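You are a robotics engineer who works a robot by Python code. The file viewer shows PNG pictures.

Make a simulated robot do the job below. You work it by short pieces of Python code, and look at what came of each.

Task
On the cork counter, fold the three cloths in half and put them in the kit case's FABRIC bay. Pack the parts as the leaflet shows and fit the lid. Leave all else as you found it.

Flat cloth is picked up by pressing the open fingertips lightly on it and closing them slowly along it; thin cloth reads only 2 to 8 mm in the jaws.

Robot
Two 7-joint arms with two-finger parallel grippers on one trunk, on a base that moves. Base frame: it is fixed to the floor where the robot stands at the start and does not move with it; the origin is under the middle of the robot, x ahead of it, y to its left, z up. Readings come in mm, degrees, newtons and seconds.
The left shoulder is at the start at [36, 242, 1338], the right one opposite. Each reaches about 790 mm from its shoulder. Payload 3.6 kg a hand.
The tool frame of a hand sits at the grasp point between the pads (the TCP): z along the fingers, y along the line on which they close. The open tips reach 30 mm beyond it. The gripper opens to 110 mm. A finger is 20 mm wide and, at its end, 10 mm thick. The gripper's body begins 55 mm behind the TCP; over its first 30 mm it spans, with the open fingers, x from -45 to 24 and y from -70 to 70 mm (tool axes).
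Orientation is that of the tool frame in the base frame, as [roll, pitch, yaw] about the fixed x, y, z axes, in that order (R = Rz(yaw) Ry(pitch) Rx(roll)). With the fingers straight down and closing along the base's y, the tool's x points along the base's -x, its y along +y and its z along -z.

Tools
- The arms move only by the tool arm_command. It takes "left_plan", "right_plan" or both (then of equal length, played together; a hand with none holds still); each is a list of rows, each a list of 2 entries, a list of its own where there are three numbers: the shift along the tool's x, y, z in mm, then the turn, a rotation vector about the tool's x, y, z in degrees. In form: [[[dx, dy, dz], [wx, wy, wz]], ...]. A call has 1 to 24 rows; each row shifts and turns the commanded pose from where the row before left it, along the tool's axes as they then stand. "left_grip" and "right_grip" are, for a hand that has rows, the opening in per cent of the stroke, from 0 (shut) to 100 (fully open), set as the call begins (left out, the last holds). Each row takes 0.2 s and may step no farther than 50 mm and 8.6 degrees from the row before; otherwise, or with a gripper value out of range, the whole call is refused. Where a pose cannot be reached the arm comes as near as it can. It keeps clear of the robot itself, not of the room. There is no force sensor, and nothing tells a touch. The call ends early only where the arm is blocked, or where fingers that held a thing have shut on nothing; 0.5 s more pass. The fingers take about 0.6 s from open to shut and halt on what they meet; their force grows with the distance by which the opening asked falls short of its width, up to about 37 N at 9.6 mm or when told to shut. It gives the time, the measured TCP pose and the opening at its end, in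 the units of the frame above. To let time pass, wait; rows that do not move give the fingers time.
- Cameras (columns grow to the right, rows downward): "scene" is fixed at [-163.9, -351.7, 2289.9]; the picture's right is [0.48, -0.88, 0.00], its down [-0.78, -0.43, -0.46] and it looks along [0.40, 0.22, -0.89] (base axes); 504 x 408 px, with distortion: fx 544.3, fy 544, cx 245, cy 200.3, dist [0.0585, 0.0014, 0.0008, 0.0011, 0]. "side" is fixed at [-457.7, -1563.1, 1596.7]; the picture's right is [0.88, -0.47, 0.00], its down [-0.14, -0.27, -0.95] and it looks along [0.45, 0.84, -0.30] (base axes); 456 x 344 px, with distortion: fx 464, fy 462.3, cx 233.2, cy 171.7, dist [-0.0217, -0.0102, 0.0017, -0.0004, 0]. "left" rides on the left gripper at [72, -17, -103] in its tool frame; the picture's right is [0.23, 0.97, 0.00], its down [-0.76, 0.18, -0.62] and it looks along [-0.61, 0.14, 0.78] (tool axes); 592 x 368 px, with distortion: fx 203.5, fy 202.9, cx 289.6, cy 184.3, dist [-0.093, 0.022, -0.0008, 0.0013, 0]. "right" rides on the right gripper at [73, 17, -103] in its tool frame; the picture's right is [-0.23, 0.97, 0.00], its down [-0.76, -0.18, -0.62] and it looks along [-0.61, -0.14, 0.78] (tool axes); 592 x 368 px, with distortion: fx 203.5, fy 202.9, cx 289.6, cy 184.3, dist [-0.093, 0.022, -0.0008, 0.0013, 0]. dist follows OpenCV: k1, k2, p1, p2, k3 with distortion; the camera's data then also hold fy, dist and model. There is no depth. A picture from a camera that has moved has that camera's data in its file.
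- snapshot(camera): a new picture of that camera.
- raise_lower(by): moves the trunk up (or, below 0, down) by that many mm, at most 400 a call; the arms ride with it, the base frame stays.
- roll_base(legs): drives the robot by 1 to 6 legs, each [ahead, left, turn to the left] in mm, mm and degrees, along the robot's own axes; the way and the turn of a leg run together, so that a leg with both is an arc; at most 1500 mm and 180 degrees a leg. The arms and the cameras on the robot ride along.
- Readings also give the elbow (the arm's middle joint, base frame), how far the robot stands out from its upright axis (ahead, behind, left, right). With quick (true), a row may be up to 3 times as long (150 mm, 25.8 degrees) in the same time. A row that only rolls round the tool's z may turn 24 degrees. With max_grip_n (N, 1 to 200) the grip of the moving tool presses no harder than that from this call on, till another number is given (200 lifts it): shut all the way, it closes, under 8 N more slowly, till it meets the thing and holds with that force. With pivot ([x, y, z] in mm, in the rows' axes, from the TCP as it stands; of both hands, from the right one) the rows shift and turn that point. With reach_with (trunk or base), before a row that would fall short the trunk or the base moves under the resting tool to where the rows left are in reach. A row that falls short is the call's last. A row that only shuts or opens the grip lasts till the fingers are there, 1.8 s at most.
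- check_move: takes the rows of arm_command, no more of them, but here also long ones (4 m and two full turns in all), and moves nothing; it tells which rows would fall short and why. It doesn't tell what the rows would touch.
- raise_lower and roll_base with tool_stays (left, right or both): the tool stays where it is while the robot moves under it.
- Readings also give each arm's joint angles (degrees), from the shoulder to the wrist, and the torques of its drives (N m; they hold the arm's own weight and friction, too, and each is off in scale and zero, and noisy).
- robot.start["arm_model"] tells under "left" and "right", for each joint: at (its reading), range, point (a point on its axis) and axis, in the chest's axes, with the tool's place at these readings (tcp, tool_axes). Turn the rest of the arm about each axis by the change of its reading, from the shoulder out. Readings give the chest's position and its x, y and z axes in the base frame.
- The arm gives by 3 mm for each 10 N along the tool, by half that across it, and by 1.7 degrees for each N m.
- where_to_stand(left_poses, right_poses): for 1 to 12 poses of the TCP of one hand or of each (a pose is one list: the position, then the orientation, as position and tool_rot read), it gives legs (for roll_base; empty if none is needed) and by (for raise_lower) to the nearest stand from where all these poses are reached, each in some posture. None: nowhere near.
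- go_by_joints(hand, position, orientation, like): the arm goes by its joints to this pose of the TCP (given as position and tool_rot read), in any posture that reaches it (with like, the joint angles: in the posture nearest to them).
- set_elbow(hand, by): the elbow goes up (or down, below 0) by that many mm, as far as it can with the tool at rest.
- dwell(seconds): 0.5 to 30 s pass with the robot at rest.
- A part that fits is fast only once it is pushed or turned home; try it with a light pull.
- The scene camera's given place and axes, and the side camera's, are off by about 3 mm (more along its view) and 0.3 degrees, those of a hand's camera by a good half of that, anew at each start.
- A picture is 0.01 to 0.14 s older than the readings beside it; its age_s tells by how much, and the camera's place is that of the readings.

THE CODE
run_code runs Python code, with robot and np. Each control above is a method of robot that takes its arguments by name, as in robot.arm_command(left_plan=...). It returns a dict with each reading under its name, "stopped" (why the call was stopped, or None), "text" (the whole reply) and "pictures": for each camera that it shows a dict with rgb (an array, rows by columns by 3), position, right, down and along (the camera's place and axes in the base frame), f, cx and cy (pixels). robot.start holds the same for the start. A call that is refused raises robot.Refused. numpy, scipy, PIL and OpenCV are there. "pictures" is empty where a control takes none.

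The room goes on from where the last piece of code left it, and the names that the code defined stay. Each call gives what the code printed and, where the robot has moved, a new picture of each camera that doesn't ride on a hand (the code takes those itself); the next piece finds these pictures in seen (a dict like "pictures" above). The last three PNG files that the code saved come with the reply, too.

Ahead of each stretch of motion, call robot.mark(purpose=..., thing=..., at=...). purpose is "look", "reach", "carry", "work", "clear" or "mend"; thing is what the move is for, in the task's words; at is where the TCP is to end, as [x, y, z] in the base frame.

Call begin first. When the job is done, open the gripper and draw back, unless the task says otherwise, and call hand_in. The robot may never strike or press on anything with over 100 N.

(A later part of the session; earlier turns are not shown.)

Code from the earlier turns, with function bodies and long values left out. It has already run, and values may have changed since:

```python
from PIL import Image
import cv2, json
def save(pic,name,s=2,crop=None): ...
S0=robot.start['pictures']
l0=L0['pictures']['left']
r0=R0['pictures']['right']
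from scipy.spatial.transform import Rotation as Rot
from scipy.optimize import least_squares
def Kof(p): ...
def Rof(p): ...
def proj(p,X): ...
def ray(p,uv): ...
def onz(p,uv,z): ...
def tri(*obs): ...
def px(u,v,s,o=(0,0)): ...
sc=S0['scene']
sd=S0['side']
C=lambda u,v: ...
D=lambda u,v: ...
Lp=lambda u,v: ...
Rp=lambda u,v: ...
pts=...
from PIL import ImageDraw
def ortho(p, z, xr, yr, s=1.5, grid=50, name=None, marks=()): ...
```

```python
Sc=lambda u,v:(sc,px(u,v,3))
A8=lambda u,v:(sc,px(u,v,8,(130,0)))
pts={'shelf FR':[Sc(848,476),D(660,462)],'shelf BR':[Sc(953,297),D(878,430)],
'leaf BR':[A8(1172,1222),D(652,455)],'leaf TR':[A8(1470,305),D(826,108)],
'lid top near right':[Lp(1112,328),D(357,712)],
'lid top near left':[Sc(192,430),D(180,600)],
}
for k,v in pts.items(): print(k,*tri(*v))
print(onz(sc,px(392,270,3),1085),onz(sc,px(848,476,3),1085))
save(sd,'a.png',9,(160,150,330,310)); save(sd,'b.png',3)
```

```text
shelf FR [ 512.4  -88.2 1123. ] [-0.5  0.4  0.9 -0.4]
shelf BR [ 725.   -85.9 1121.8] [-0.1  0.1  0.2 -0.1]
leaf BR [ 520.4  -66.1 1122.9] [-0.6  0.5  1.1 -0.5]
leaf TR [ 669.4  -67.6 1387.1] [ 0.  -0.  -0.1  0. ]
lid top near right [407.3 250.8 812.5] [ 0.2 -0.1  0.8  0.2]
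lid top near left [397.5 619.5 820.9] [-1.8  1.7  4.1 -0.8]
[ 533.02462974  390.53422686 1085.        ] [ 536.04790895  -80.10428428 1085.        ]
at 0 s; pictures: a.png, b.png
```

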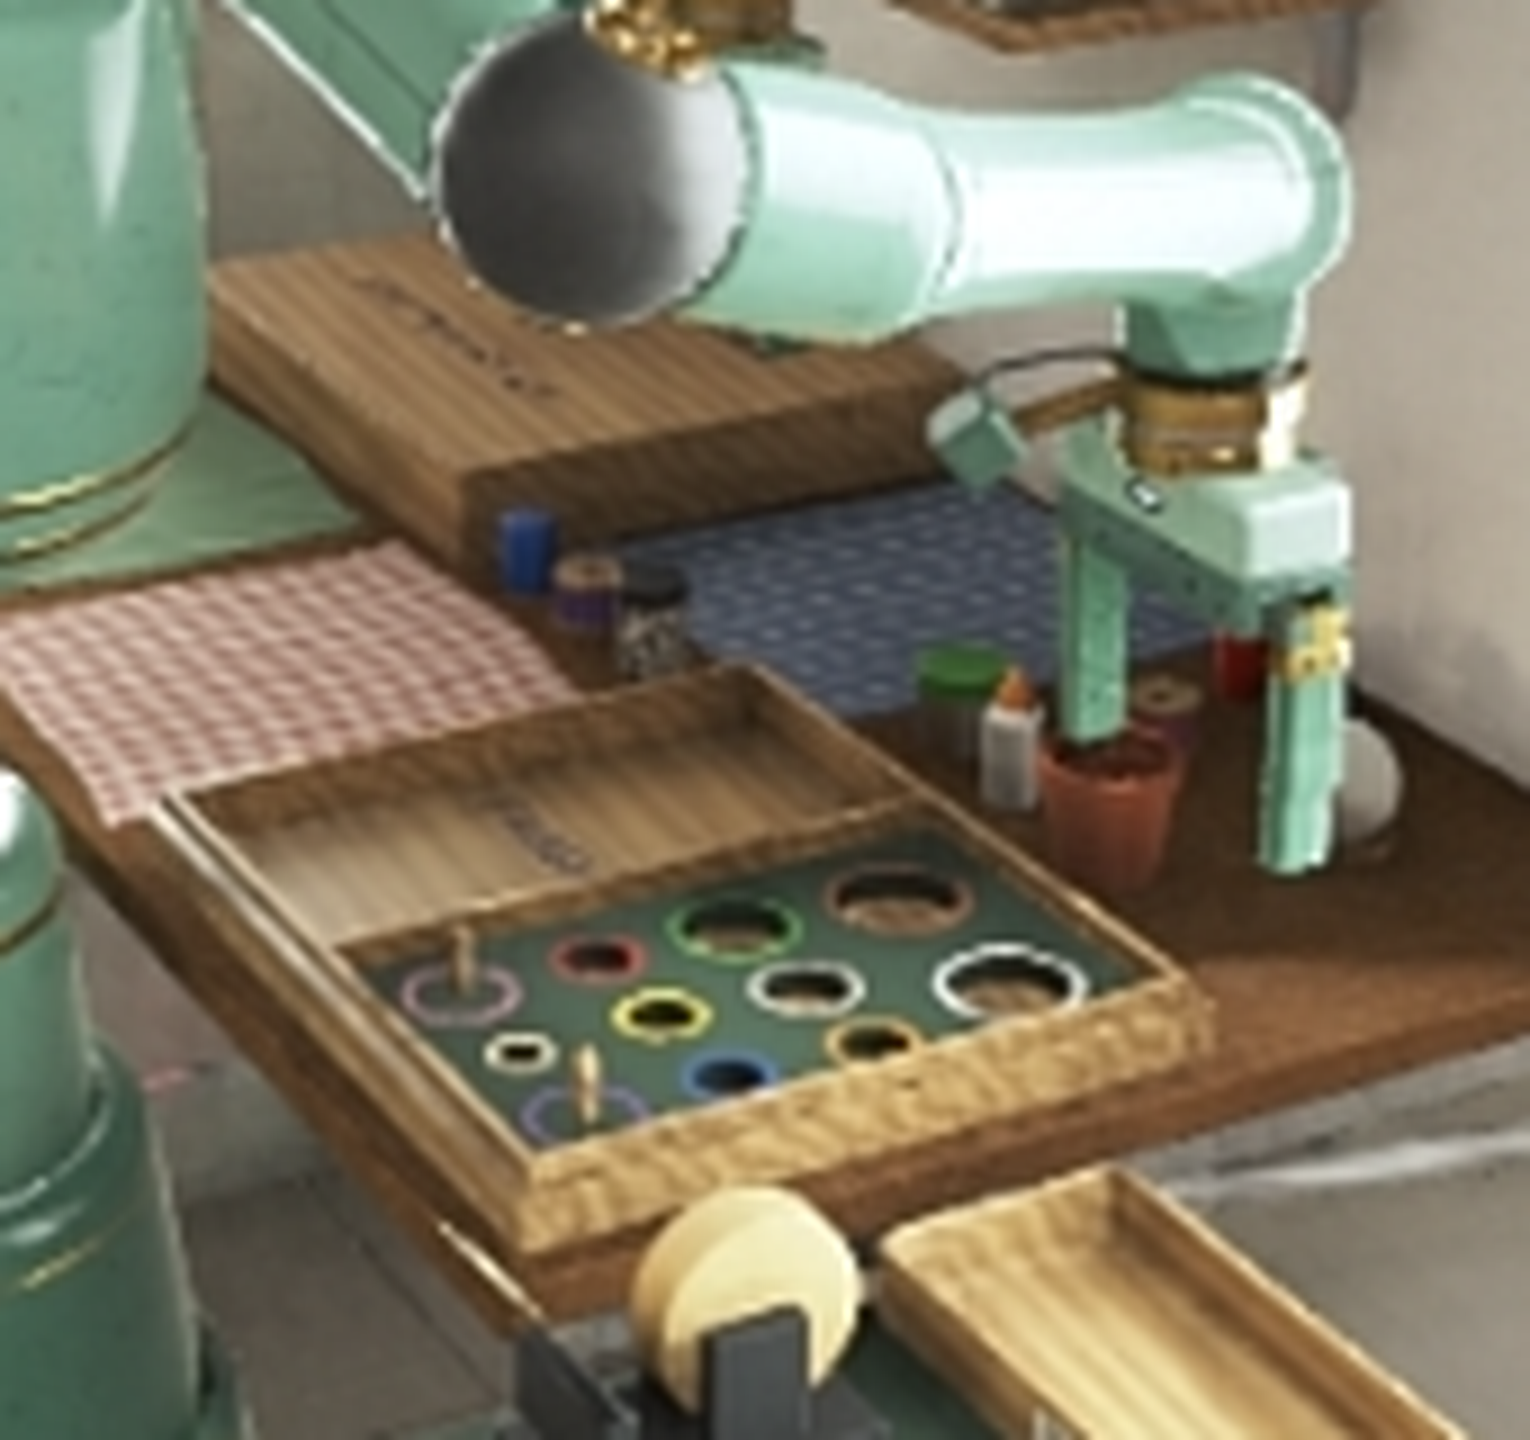

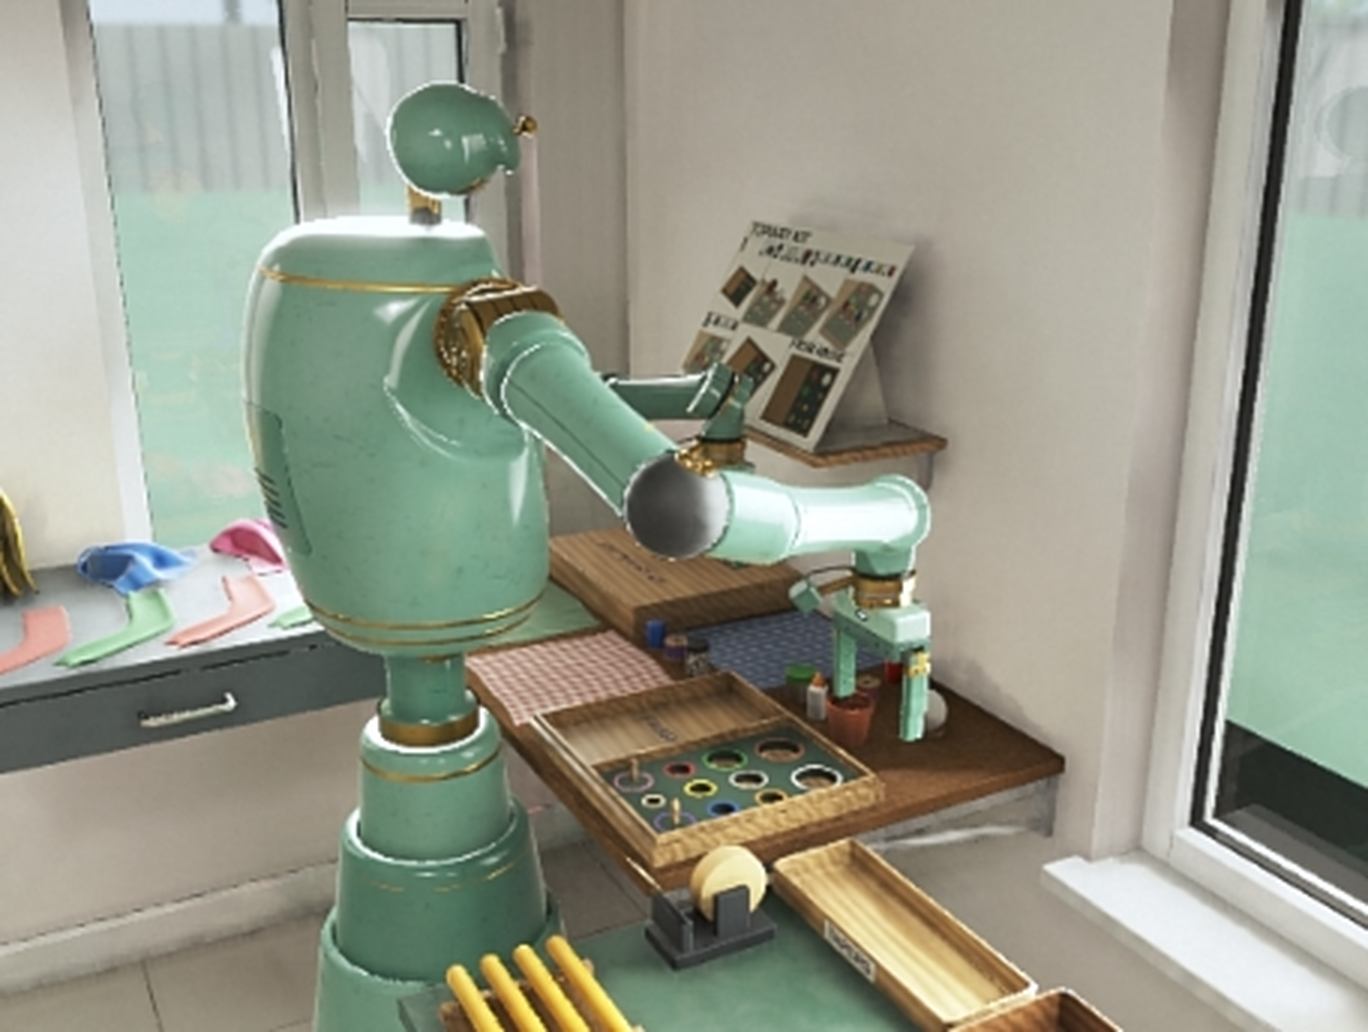

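```python
def Rrpy(r): return Rot.from_euler('xyz',r,degrees=True).as_matrix()
def rpy(R): return Rot.from_matrix(R).as_euler('xyz',degrees=True)
DOWN=np.diag([-1.,1,-1])
def ori(yaw=0,fwd=0,side=0):
    # fwd: fingers point forward(+x) by that angle; side: fingers point to +y by that angle; yaw about base z first
    return Rot.from_euler('x',side,degrees=True).as_matrix()@Rot.from_euler('y',-fwd,degrees=True).as_matrix()@Rot.from_euler('z',yaw,degrees=True).as_matrix()@DOWN
print(ori(0,30,0)[:,2],ori(0,0,30)[:,2])
def P(p,R): return [float(v) for v in p]+[float(v) for v in rpy(R)]
def wts(l=None,r=None):
    kw={}
    if l: kw['left_poses']=[P(*a) for a in l]
    if r: kw['right_poses']=[P(*a) for a in r]
    o=robot.where_to_stand(**kw); return o['text']
for (xl,xr,bl,br) in [(350,190,380,220),(190,350,220,380)]:
    print(xl,xr,wts([((xl,171,785),ori()),((xl,171,930),ori()),((bl,-110,800),ori(0,0,25))],[((xr,171,785),ori()),((xr,171,930),ori()),((br,-110,800),ori(0,0,25))]))
    print(' green',wts([((xl,456,785),ori()),((xl,456,930),ori())],[((xr,456,785),ori()),((xr,456,930),ori())]))
print('blue',wts([((592,196,785),ori(90))],[((592,36,785),ori(-90))]))
print('blue',wts([((672,116,785),ori(0,25))],[((512,116,785),ori(0,25))]))
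print('red',wts(None,[((675,-65,785),ori())]))
print('peg',wts(None,[((200,-190,830),ori())]))
```

```text
[ 0.5        0.        -0.8660254] [ 0.         0.5       -0.8660254]
350 190 legs: None
by: None
 green legs: [[0.0, 225.0, 0.0], [0.0, 0.0, 30.0]]
by: -200.0
190 350 legs: None
by: None
 green legs: [[0.0, 75.0, 0.0], [0.0, 0.0, 60.0]]
by: -200.0
blue legs: []
by: -400.0
blue legs: []
by: -300.0
red legs: [[0.0, 0.0, 60.0]]
by: -200.0
peg legs: []
by: 0.0
at 0 s; pictures: scene, side
```

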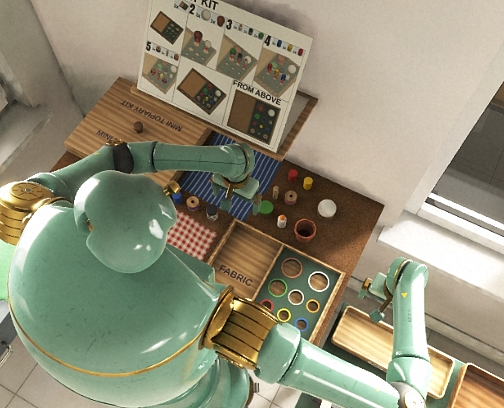

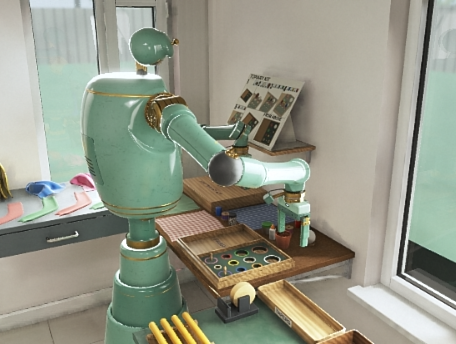

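```python
AM=robot.start['arm_model']
def rod(a,t):
    K=np.array([[0,-a[2],a[1]],[a[2],0,-a[0]],[-a[1],a[0],0]]); return np.eye(3)+np.sin(t)*K+(1-np.cos(t))*K@K
MD={}
for h in AM:
    m=AM[h]; ax=np.array(m['axis']); ax/=np.linalg.norm(ax,axis=1)[:,None]
    T=np.array(m['tool_axes']).T; u,s,vt=np.linalg.svd(T)
    MD[h]=dict(q0=np.array(m['at']),ax=ax,pt=np.array(m['point']),tcp=np.array(m['tcp']),R=u@vt,rng=np.array(m['range']))
def fk(h,q,ch):
    m=MD[h]; R=ch[1].copy(); t=np.array(ch[0],float); pts=[];axs=[]
    for i in range(7):
        pts.append(R@m['pt'][i]+t); axs.append(R@m['ax'][i])
        Ri=rod(m['ax'][i],np.radians(q[i]-m['q0'][i])); t=t+R@(m['pt'][i]-Ri@m['pt'][i]); R=R@Ri
    return R@m['tcp']+t,R@m['R'],np.array(pts),np.array(axs)
def chest(st): return (np.array(st['chest position'],float),np.array(st['chest axes'],float).T)
ST=robot.start
for h in ('left','right'):
    p,R,pts,axs=fk(h,ST[h+'_joint angles'],chest(ST)); print(p,rpy(R),pts.round(0))
def ik(h,p,R,ch,q,it=60,margin=3):
    q=np.array(q,float); rng=MD[h]['rng']
    for k in range(it):
        pp,RR,pts,axs=fk(h,q,ch)
        e=np.r_[p-pp,200*Rot.from_matrix(R@RR.T).as_rotvec()]
        if np.linalg.norm(e)<0.3: break
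        J=np.r_[np.cross(axs,pp-pts).T,200*axs.T]
        free=np.ones(7)
        for _ in range(3):
            Jf=J*free; dq=np.degrees(Jf.T@np.linalg.solve(Jf@Jf.T+100*np.eye(6),e))
            bad=((q<=rng[:,0]+margin+1e-6)&(dq<0))|((q>=rng[:,1]-margin-1e-6)&(dq>0))
            if not bad.any(): break
            free[bad]=0
        mx=np.abs(dq).max()
        if mx>20: dq*=20/mx
        q=np.clip(q+dq,rng[:,0]+margin,rng[:,1]-margin)
    return q,np.linalg.norm(e),pts
def rows_to(p0,R0,p1,R1,n=None,step=45,astep=8):
    p0=np.array(p0,float);p1=np.array(p1,float); rv=Rot.from_matrix(R0.T@R1).as_rotvec()
    if n is None: n=max(1,int(np.ceil(max(np.linalg.norm(p1-p0)/step,np.degrees(np.linalg.norm(rv))/astep))))
    out=[];R=R0
    for i in range(n):
        out.append([(R.T@(p1-p0)/n).tolist(),np.degrees(rv/n).tolist()]); R=R@Rot.from_rotvec(rv/n).as_matrix()
    return out
def cur(h): return np.array(ST[h+'_position'],float),Rrpy(ST[h+'_tool_rot'])
def chk(h,*wps):
    p,R=cur(h); rows=[]
    for (p1,R1) in wps:
        rows+=rows_to(p,R,p1,R1,1); p,R=np.array(p1,float),R1
    o=robot.check_move(**{h+'_plan':rows}); return o['text']
print(chk('left',((350,171,930),ori()),((350,171,785),ori())))
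print(chk('left',((190,171,930),ori()),((190,171,785),ori())))
print(chk('right',((190,171,930),ori()),((190,171,785),ori())))
print(chk('right',((350,171,930),ori()),((350,171,785),ori())))
print(chk('right',((220,-110,930),ori()),((220,-110,800),ori())))
print(chk('left',((220,-110,930),ori()),((220,-110,800),ori())))
print(chk('left',((380,-110,930),ori()),((380,-110,800),ori())))
```

```text
[ 412.89238711   -9.4540145  1009.79332196] [ 1.79723944e+02  4.15997691e-02 -1.79780690e+02] [[  36.  174. 1338.]
 [  36.  242. 1338.]
 [ 112.  253. 1284.]
 [ 297.  252. 1164.]
 [ 350.  172. 1164.]
 [ 413.  -10. 1200.]
 [ 413.  -10. 1145.]]
[ 347.08065037 -469.68332713  982.69691378] [ 179.83302488    0.26625981 -179.90727486] [[  36. -174. 1338.]
 [  36. -242. 1338.]
 [  39. -332. 1312.]
 [  73. -538. 1242.]
 [ 166. -534. 1213.]
 [ 346. -470. 1173.]
 [ 346. -470. 1118.]]
every row is in reach
every row is in reach
right hand would fall short: row 1, 2 (row 1: joint 5, 7 at its end (1 is at the shoulder); short by 557.0 mm and 0.0 degrees; no clear posture reaches the last pose from here; it does with the base 0.0 mm ahead and 100.0 to the left; it does with the tool turned by [30.0, 0.0, 0.0] degrees about the base axes; with reach_with the robot looks for a place from which the rows are in reach)
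right hand would fall short: row 1, 2 (row 1: joint 5, 7 at its end (1 is at the shoulder); short by 533.0 mm and 1.0 degrees; no clear posture reaches the last pose from here; it does with the base 71.0 mm ahead and 71.0 to the left; with reach_with the robot looks for a place from which the rows are in reach)
right hand would fall short: row 1, 2 (row 1: joint 5, 7 at its end (1 is at the shoulder); short by 279.0 mm and 1.0 degrees; another posture of the arm reaches the last pose; with reach_with the robot looks for a place from which the rows are in reach)
every row is in reach
left hand would fall short: row 2 (row 2: the arm would meet the robot's body; short by 22.0 mm and 0.0 degrees; the last pose is in reach with the trunk moved by -100.0 mm; with reach_with the robot looks for a place from which the rows are in reach)
at 0 s; pictures: scene, side
```

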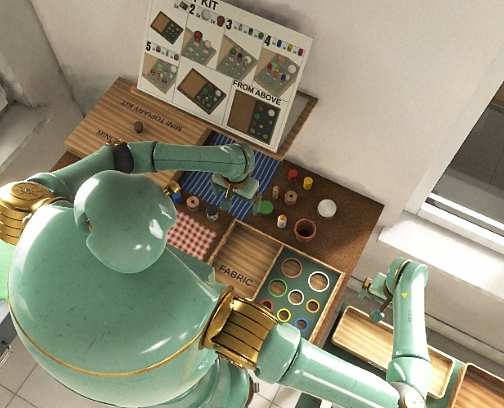

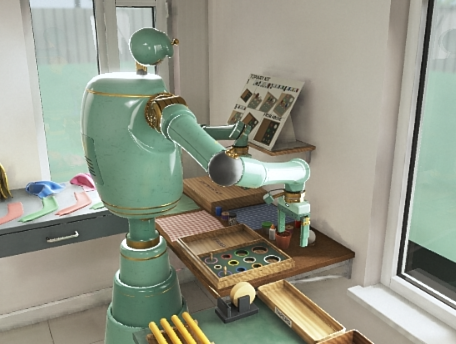

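```python
def ony(p,uv,y):
    d=ray(p,uv)[0]; return (p['position']+d*(y-p['position'][1])/d[1]).round(0)
for n,(u,v) in dict(ring=(428,722),ringL=(380,722),ringR=(478,722),ped2L=(360,800),ped2R=(503,800),ped3L=(340,880),ped3R=(528,860),ped4R=(560,940),torsoL=(255,400),torsoR=(548,480),torsobotR=(540,600),torsobotL=(305,610),headR=(535,125)).items():
    print(n,ony(sd,px(u,v,3),0))
print('counter near right',onz(sd,px(530,1288,9,(160,150)),755), onz(sd,px(60,835,9,(160,150)),755))
print('green table corners',onz(sd,px(398,1000,3),730),onz(sc,px(1040,905,3),730), tri((sc,px(1033,908,3)),Rp(858,250)))
save(sc,'a.png',5,(0,200,330,408))
```

```text
ring [ -5.   0. 821.]
ringL [-65.   0. 835.]
ringR [ 61.  -0. 806.]
ped2L [-98.   0. 735.]
ped2R [ 89.   0. 685.]
ped3L [-131.    0.  630.]
ped3R [120.   0. 586.]
ped4R [162.   0. 446.]
torsoL [-177.    0. 1255.]
torsoR [ 168.    0. 1115.]
torsobotR [152.   0. 957.]
torsobotL [-144.    0.  998.]
headR [ 167.    0. 1545.]
counter near right [ 133.11427232 -364.76086639  755.        ] [113.17918012  68.42854178 755.        ]
green table corners [-170.30952733 -403.17973012  730.        ] [ 392.56562299 -386.24950836  730.        ] (array([ 401.3, -381.5,  703.5]), array([ 0.6, -1.6, -0.3, -1. ]))
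at 0 s; pictures: a.png
```

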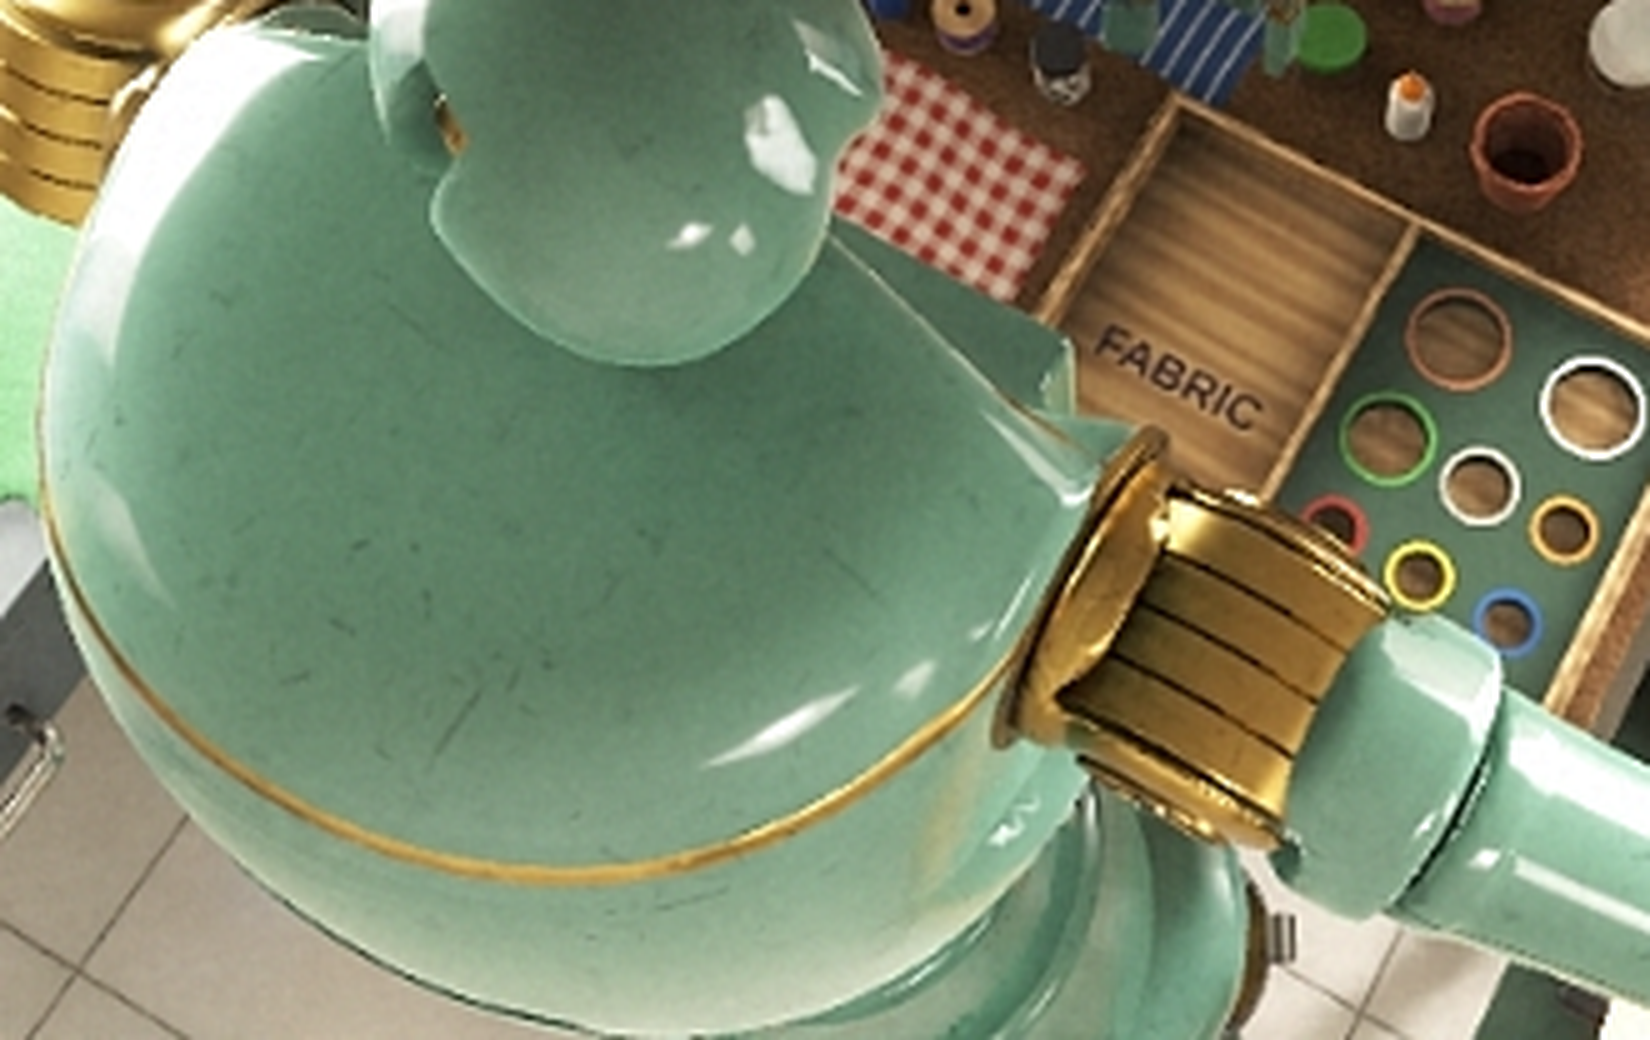

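```python
def mkchest(bx,by,hd=0,dz=0,pitch=2.64,cx=20.8):
    Rz=Rot.from_euler('z',hd,degrees=True).as_matrix()
    return (np.array([bx,by,0])+Rz@np.array([cx,0,1339+dz]),Rz@Rot.from_euler('y',pitch,degrees=True).as_matrix())
def margin(h,q): r=MD[h]['rng']; return np.minimum(q-r[:,0],r[:,1]-q).min()
def sols(h,p,R,ch,n=60,seed=0):
    rs=np.random.RandomState(seed); r=MD[h]['rng']; out=[]
    for i in range(n):
        q=r[:,0]+rs.rand(7)*(r[:,1]-r[:,0]); q[:4]=[40,40,-40,70]+rs.randn(4)*25
        q,e,pts=ik(h,np.array(p,float),R,ch,q)
        if e<1: out.append((q,pts[3]))
    return out
def best(h,p,R,ch,n=40):
    S=sols(h,p,R,ch,n); res={}
    for q,el in S:
        k=np.sign(q[5]); m=margin(h,q)
        if k not in res or m>res[k][0]: res[k]=(m,q,el)
    return ' | '.join(f"m{v[0]:.0f} q{v[1].round(0).astype(int).tolist()} el{v[2].round(0).astype(int).tolist()}" for k,v in sorted(res.items()))
ch=mkchest(-90,60,0,-100)
for h in ('left','right'):
  for x in (200,360):
    for y,z,s in ((171,785,0),(171,940,0),(-110,800,25)):
        print(h,x,y,z,best(h,(x,y,z),ori(0,0,s),ch))
```

```text
left 200 171 785 m32 q[9, 18, -44, 112, 64, -129, 95] el[3, 380, 939] | m17 q[72, 27, -121, 112, -147, 74, -102] el[216, 420, 1121]
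left 200 171 940 m13 q[49, 33, -69, 131, 112, -139, 140] el[158, 447, 1054] | m13 q[77, 35, -98, 131, -143, 103, -115] el[211, 458, 1163]
left 200 -110 800 
left 360 171 785 m45 q[60, 22, -90, 78, 87, -86, 85] el[203, 392, 1076] | m34 q[69, 21, -104, 78, -130, 76, -137] el[223, 388, 1109]
left 360 171 940 m48 q[71, 28, -81, 96, 107, -110, 102] el[221, 425, 1138] | m34 q[85, 28, -99, 96, -127, 93, -138] el[235, 424, 1193]
left 360 -110 800 
right 200 171 785 m16 q[45, -7, -88, 77, 75, -105, 118] el[155, -113, 1012] | m14 q[58, -9, -105, 77, -149, 90, -112] el[197, -106, 1061]
right 200 171 940 m16 q[60, -7, -82, 96, 105, -130, 144] el[211, -114, 1078] | m16 q[73, -7, -93, 96, -145, 111, -113] el[239, -116, 1134]
right 200 -110 800 m27 q[16, 50, -53, 117, 77, -74, 69] el[18, -407, 1032] | m27 q[46, 57, -90, 117, -134, 53, -132] el[85, -426, 1096]
right 360 171 785 
right 360 171 940 m10 q[87, -13, -104, 59, 118, -90, 99] el[246, -86, 1200] | m12 q[78, -11, -90, 59, -136, 103, -141] el[240, -91, 1161]
right 360 -110 800 m61 q[54, 40, -81, 83, 101, -64, 52] el[153, -361, 1081] | m12 q[59, 41, -88, 83, -108, 59, -160] el[163, -362, 1096]
at 0 s; pictures: none, as the robot has not moved
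```

```python
for x in (500,530,560,580,600,620,640,660,680,700,740,780):
    o=robot.where_to_stand(left_poses=[P((x,242,785),ori())]); print(x,o['legs'],o['by'])
for x in (600,640,680):
    print(x,chk('left',((x,242,785),ori())))
```

```text
500 [] -200.0
530 [] -200.0
560 [] -300.0
580 [] -300.0
600 [] -300.0
620 [] -400.0
640 [] -400.0
660 [] -400.0
680 [] -400.0
700 [] -400.0
740 [[0.0, 150.0, 0.0], [0.0, 0.0, -60.0]] -200.0
780 [[0.0, 150.0, 0.0], [0.0, 0.0, -60.0]] -200.0
600 left hand would fall short: row 1 (row 1: the arm is stretched; short by 97.0 mm and 0.0 degrees; the last pose is in reach with the trunk moved by -200.0 mm; with reach_with the robot looks for a place from which the rows are in reach)
640 left hand would fall short: row 1 (row 1: the arm is stretched; short by 141.0 mm and 0.0 degrees; the last pose is in reach with the trunk moved by -250.0 mm; with reach_with the robot looks for a place from which the rows are in reach)
680 left hand would fall short: row 1 (row 1: the arm is stretched; short by 182.0 mm and 0.0 degrees; the last pose is in reach with the trunk moved by -300.0 mm; with reach_with the robot looks for a place from which the rows are in reach)
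at 0 s; pictures: scene, side
```

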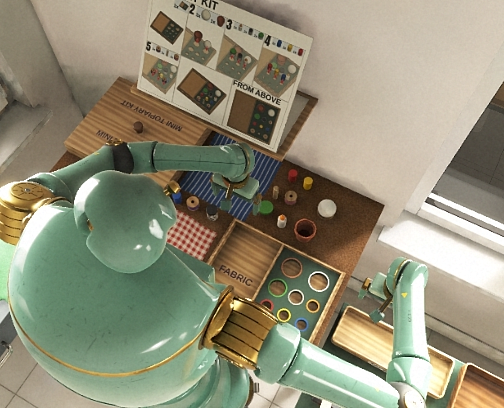

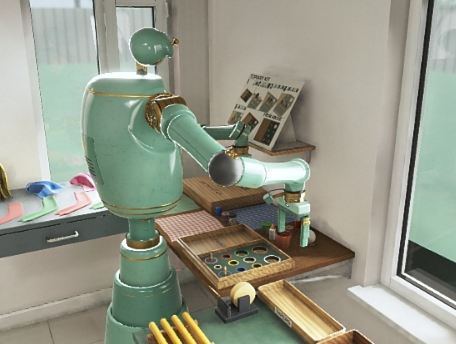

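```python
def CH(bx,by,hd=0,dz=-130): return mkchest(bx,by,hd,dz,2.64-dz*0.018,20.8-dz*0.16)
for nm,ch,L,Rr in [
 ('ging',CH(-90,140),((200,171,785),ori()),((340,171,785),ori(180))),
 ('ging up',CH(-90,140),((230,171,930),ori()),((370,171,930),ori(180))),
 ('lay0',CH(-90,-40),((230,-10,900),ori()),((370,-10,900),ori(180))),
 ('lay1',CH(-90,-40),((230,-118,800),ori(0,0,15)),((370,-118,800),ori(180,0,15))),
 ('blue',CH(0,116),((592,196,785),ori(-90)),((592,36,785),ori(90))),
 ('blue up',CH(0,116),((500,196,940),ori(-90,45)),((500,36,940),ori(90,45))),
 ]:
    print(nm); print('  L',best('left',*L,ch,30)); print('  R',best('right',*Rr,ch,30))
```

```text
ging
  L m33 q[34, 18, -74, 111, 78, -126, 123] el[127, 449, 944] | m23 q[81, 10, -124, 111, -139, 74, -89] el[270, 413, 1117]
  R m26 q[65, 3, -93, 74, 90, -93, -78] el[242, -91, 1050] | m25 q[73, 2, -105, 74, -132, 82, 55] el[258, -85, 1084]
ging up
  L m23 q[65, 18, -79, 121, 114, -133, 145] el[237, 454, 1058] | m23 q[81, 19, -95, 121, -140, 108, -112] el[266, 458, 1134]
  R m29 q[83, 6, -90, 82, 111, -105, -70] el[277, -102, 1141] | m28 q[90, 5, -99, 82, -123, 95, 49] el[283, -100, 1174]
lay0
  L m25 q[58, 18, -78, 119, 107, -133, 142] el[220, 273, 1030] | m25 q[98, 13, -117, 119, -122, 78, -94] el[281, 247, 1213]
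  R m28 q[77, 5, -89, 80, 106, -105, -72] el[270, -281, 1114] | m27 q[87, 4, -102, 80, -123, 91, 50] el[281, -276, 1160]
lay1
  L m13 q[47, -10, -82, 78, 92, -140, 136] el[176, 117, 986] | m11 q[67, -12, -105, 78, -150, 112, -121] el[233, 112, 1061]
  R m51 q[70, 28, -96, 88, 94, -69, -99] el[231, -402, 1081] | m43 q[73, 28, -100, 88, -121, 66, 45] el[237, -400, 1093]
blue
  L m16 q[71, -7, -91, 19, 103, -81, -39] el[342, 294, 1085] | m16 q[69, -7, -73, 19, -142, 85, 92] el[339, 293, 1079]
  R m17 q[71, -6, -91, 19, 103, -81, -39] el[342, -62, 1085] | m16 q[69, -7, -73, 19, -142, 85, 92] el[339, -61, 1079]
blue up
  L m28 q[50, 24, -66, 116, 47, -114, 16] el[277, 463, 1006] | m28 q[26, 7, -39, 116, 133, 114, 91] el[196, 377, 925]
  R m28 q[85, 27, -105, 116, 57, -98, 41] el[346, -243, 1150] | m28 q[26, 7, -39, 116, 133, 114, 91] el[196, -146, 926]
at 0 s; pictures: none, as the robot has not moved
```

```python
from scipy.spatial.transform import Slerp
def upd(o,show=True):
    global ST
    ST=o
    if show:
        print('t',o['time'],'stopped:',o['stopped'],'base',o['robot x, y, heading'],'chest',o['chest position'])
        for h in ('left','right'): print(' ',h,o[h+'_position'],o[h+'_tool_rot'],'gap',o[h+'_finger_gap'],'q',np.round(o[h+'_joint angles']).astype(int).tolist(),'el',np.round(o[h+'_elbow']).astype(int).tolist())
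    return o
def dense(start,wps,blend):
    # rounded polyline through waypoints; returns function of s in [0,len(wps)]
    Ps=np.array([start[0]]+[w[0] for w in wps],float); Rs=Rot.from_matrix([start[1]]+[w[1] for w in wps]); sl=Slerp(np.arange(len(Ps)),Rs)
    lin=lambda s:np.array([np.interp(s,np.arange(len(Ps)),Ps[:,k]) for k in range(3)])
    def f(s):
        p=lin(s); R=sl(min(max(s,0),len(Ps)-1))
        for i in range(1,len(Ps)-1):
            a,b=blend[i-1]
            if a+b>0 and i-a<s<i+b:
                t=(s-(i-a))/(a+b); p=(1-t)**2*lin(i-a)+2*t*(1-t)*Ps[i]+t*t*lin(i+b)
                r0=Slerp([0,1],Rot.concatenate([sl(i-a),Rs[i]]))(t); r1=Slerp([0,1],Rot.concatenate([Rs[i],sl(i+b)]))(t)
                R=Slerp([0,1],Rot.concatenate([r0,r1]))(t)
        return p,R.as_matrix()
    return f
def plan(W,step=42,astep=8.0,r=40,start=None,ease=True,endslow=None):
    hs=list(W); n=len(W[hs[0]]); st={h:(start or {}).get(h) or cur(h) for h in hs}
    seg=np.zeros(n)
    for h in hs:
        Ps=np.array([st[h][0]]+[w[0] for w in W[h]],float); seg=np.maximum(seg,np.linalg.norm(np.diff(Ps,axis=0),axis=1))
    rr=r if hasattr(r,'__len__') else [r]*(n-1)
    blend=[(min(.5,rr[i]/max(seg[i],1e-3)),min(.5,rr[i]/max(seg[i+1],1e-3))) for i in range(n-1)]
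    F={h:dense(st[h],W[h],blend) for h in hs}
    ss=np.linspace(0,n,40*n+1); cost=np.zeros(len(ss)-1)
    for h in hs:
        S=[F[h](s) for s in ss]
        for i in range(len(ss)-1):
            cost[i]=max(cost[i],np.linalg.norm(S[i+1][0]-S[i][0])/step,np.degrees(Rot.from_matrix(S[i][1].T@S[i+1][1]).magnitude())/astep)
    cum=np.r_[0,np.cumsum(cost+1e-9)]; T=cum[-1]
    if ease and T>1.5:
        tail=endslow or [0.5]
        N=max(0,int(np.ceil(T-0.6-sum(tail)))); w=np.array([0.6]+[1]*N+list(tail))
    else: w=np.ones(max(1,int(np.ceil(T))))
    sv=np.interp(np.cumsum(w)/w.sum()*T,cum,ss); sv[-1]=n
    rows={};poses={}
    for h in hs:
        p,R=st[h]; rows[h]=[];poses[h]=[]
        for s in sv:
            p1,R1=F[h](s); rows[h].append([(R.T@(p1-p)).round(3).tolist(),np.degrees(Rot.from_matrix(R.T@R1).as_rotvec()).round(3).tolist()]); p,R=p1,R1; poses[h].append((p,R))
    return rows,poses
def check(rows):
    n=len(next(iter(rows.values())))
    if n>24:
        k=int(np.ceil(n/24)); new={}
        for h in rows:
            new[h]=[]
            for i in range(0,n,k):
                p=np.zeros(3);R=np.eye(3)
                for d,w in rows[h][i:i+k]: p=p+R@np.array(d); R=R@Rot.from_rotvec(w,degrees=True).as_matrix()
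                new[h].append([p.tolist(),Rot.from_matrix(R).as_rotvec(degrees=True).tolist()])
        rows=new
    t=robot.check_move(**{h+'_plan':v for h,v in rows.items()})['text']; print('check',n,'rows:',t); return t.startswith('every row')
CMD={}
def run(rows,poses=None,grip=None,show=True,**kw):
    n=len(next(iter(rows.values()))); k=int(np.ceil(n/24)); m=int(np.ceil(n/k))
    for i in range(0,n,m):
        a={h+'_plan':v[i:i+m] for h,v in rows.items()}
        for h,g in (grip or {}).items(): a[h+'_grip']=float(g)/1.1
        o=robot.arm_command(**a,**kw); upd(o,show and (i+m>=n or bool(o['stopped'])))
        if o['stopped']: print(o['text']); return o
    if poses:
        for h in poses: CMD[h]=poses[h][-1]
    return o
def go(W,grip=None,do=True,kw={},**pk):
    rows,poses=plan(W,**pk)
    if not check(rows) : print('NOT RUN'); return None
    if do: return run(rows,poses,grip,**kw)
def snap(c): return robot.snapshot(camera=c)['pictures'][c]
robot.mark(purpose='reach',thing='checked cloth',at=[195,171,785])
o=upd(robot.roll_base(legs=[[-86,139,0]])); print(o['text'])
W={'left':[((250,160,1030),ori()),((195,171,1050),ori())],'right':[((330,-120,1020),ori(100)),((345,171,1050),ori(179))]}
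rows,poses=plan(W,r=150); check(rows)
l1=snap('left'); r1=snap('right'); save(l1,'a.png',2.5); save(r1,'b.png',2.5)
```

```text
t 1.9 stopped: None base [-81.5, 135.5, -0.2] chest [-68.8, 135.6, 1338.9]
  left [327.7, 126.2, 1009.5] [179.7, 0.0, -179.7] gap 110.0 q [57, 7, -70, 88, 98, -126, 115] el [212, 387, 1165]
  right [262.6, -334.3, 982.7] [179.9, 0.3, -179.9] gap 110.0 q [9, 73, -23, 103, -138, 93, 172] el [-11, -403, 1242]
time: 1.9
left_position: [327.7, 126.2, 1009.5]
left_tool_rot: [179.7, 0.0, -179.7]
left_finger_gap: 110.0
left_joint angles: [57.2, 7.0, -70.5, 87.6, 97.7, -125.7, 115.4]
left_joint torques: [13.78, -2.98, 4.37, 2.75, 0.07, 0.15, -0.02]
left_elbow: [212.1, 386.9, 1164.9]
right_position: [262.6, -334.3, 982.7]
right_tool_rot: [179.9, 0.3, -179.9]
right_finger_gap: 110.0
right_joint angles: [8.8, 73.4, -23.2, 103.0, -138.0, 93.0, 171.5]
right_joint torques: [7.16, 11.3, 6.42, 1.47, -0.11, 0.01, 0.03]
right_elbow: [-11.0, -403.0, 1242.0]
trunk travel left (down, up): [-453.0, 311.0]
robot x, y, heading: [-81.5, 135.5, -0.2]
stands out: [470.0, 330.0, 320.0, 610.0]
chest position: [-68.8, 135.6, 1338.9]
chest axes: [[0.999, 0.0001, -0.0457], [-0.0002, 1.0, -0.0006], [0.0457, 0.0006, 0.999]]
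check 24 rows: every row is in reach
at 2 s; pictures: scene, side, a.png, b.png
```

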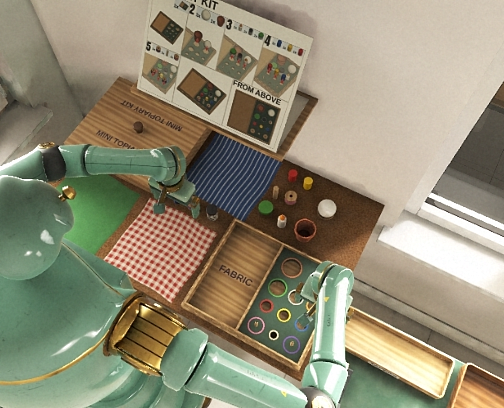

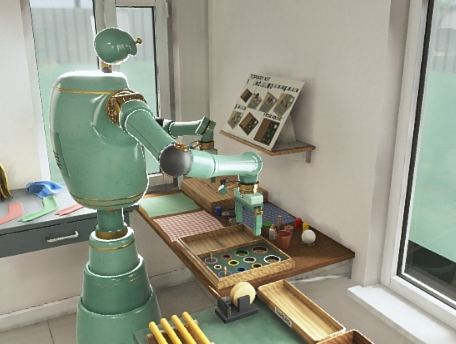

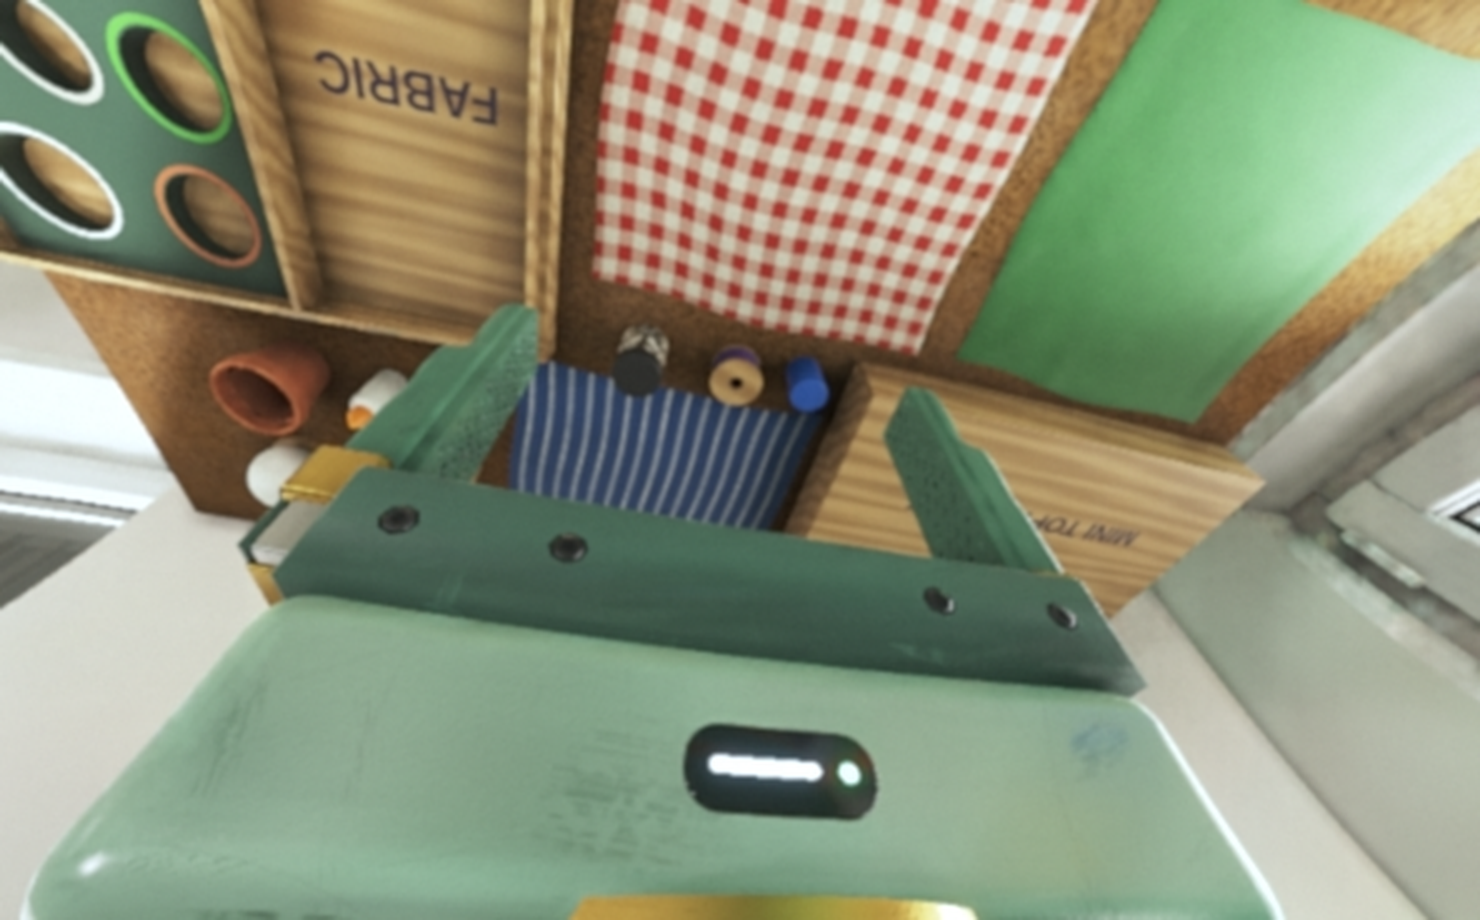

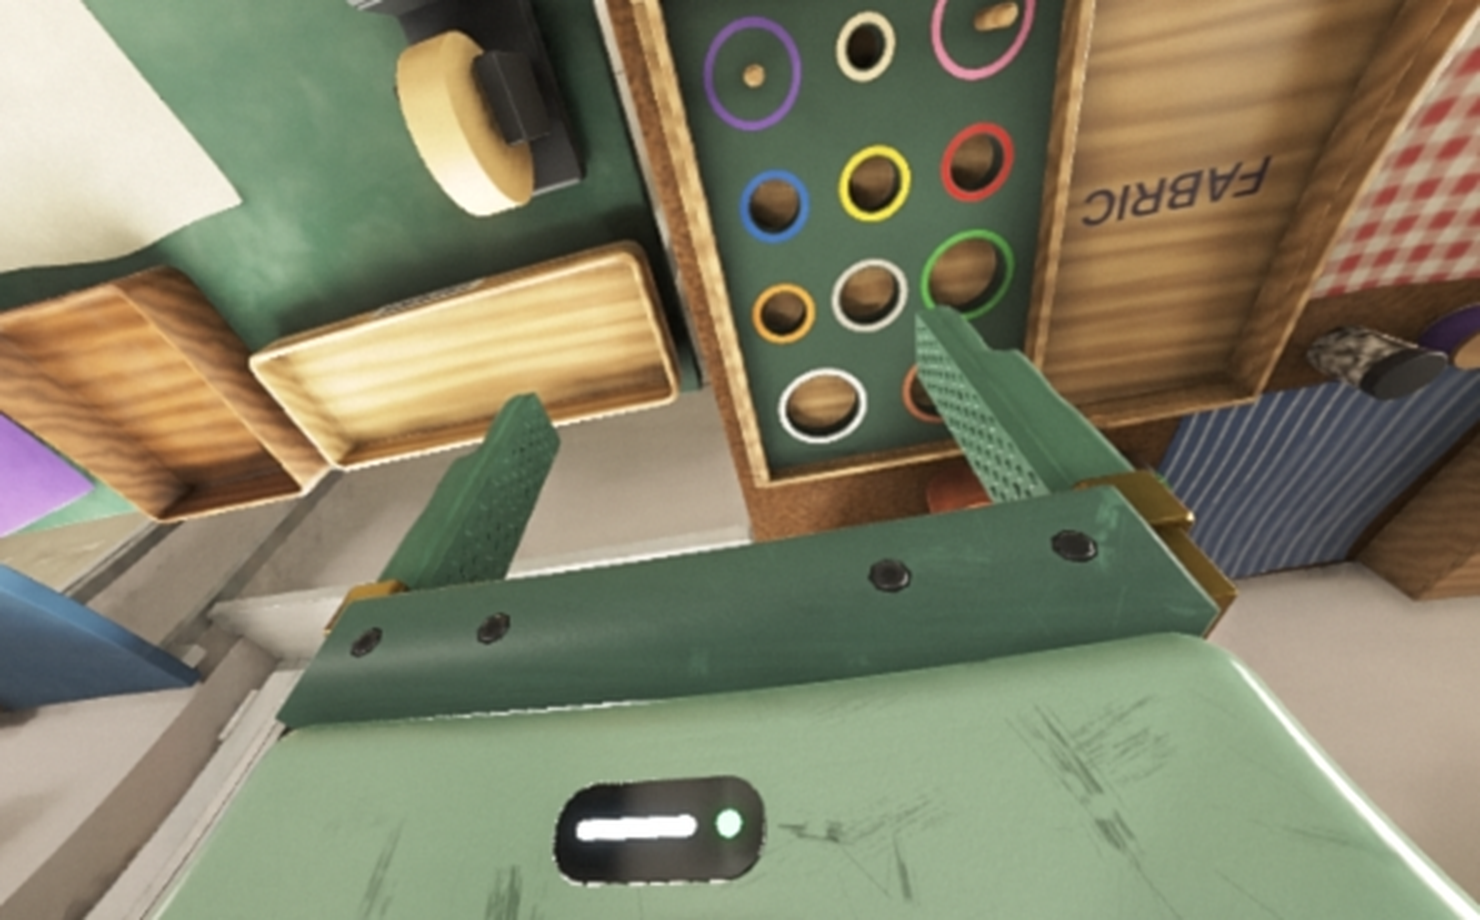

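```python
def snapavg(c,n=4):
    ps=[snap(c) for _ in range(n)]; p=dict(ps[0]); p['rgb']=np.mean([q['rgb'].astype(float) for q in ps],0).round().astype('u1'); return p
sc1=snapavg('scene'); sd1=snapavg('side')
ortho(sc1,755,(80,780),(-420,700),1.4,name='a.png'); ortho(l1,755,(80,480),(-50,650),2,name='b.png'); save(sd1,'c.png',3.3)
```

```text
at 2 s; pictures: a.png, b.png, c.png
```

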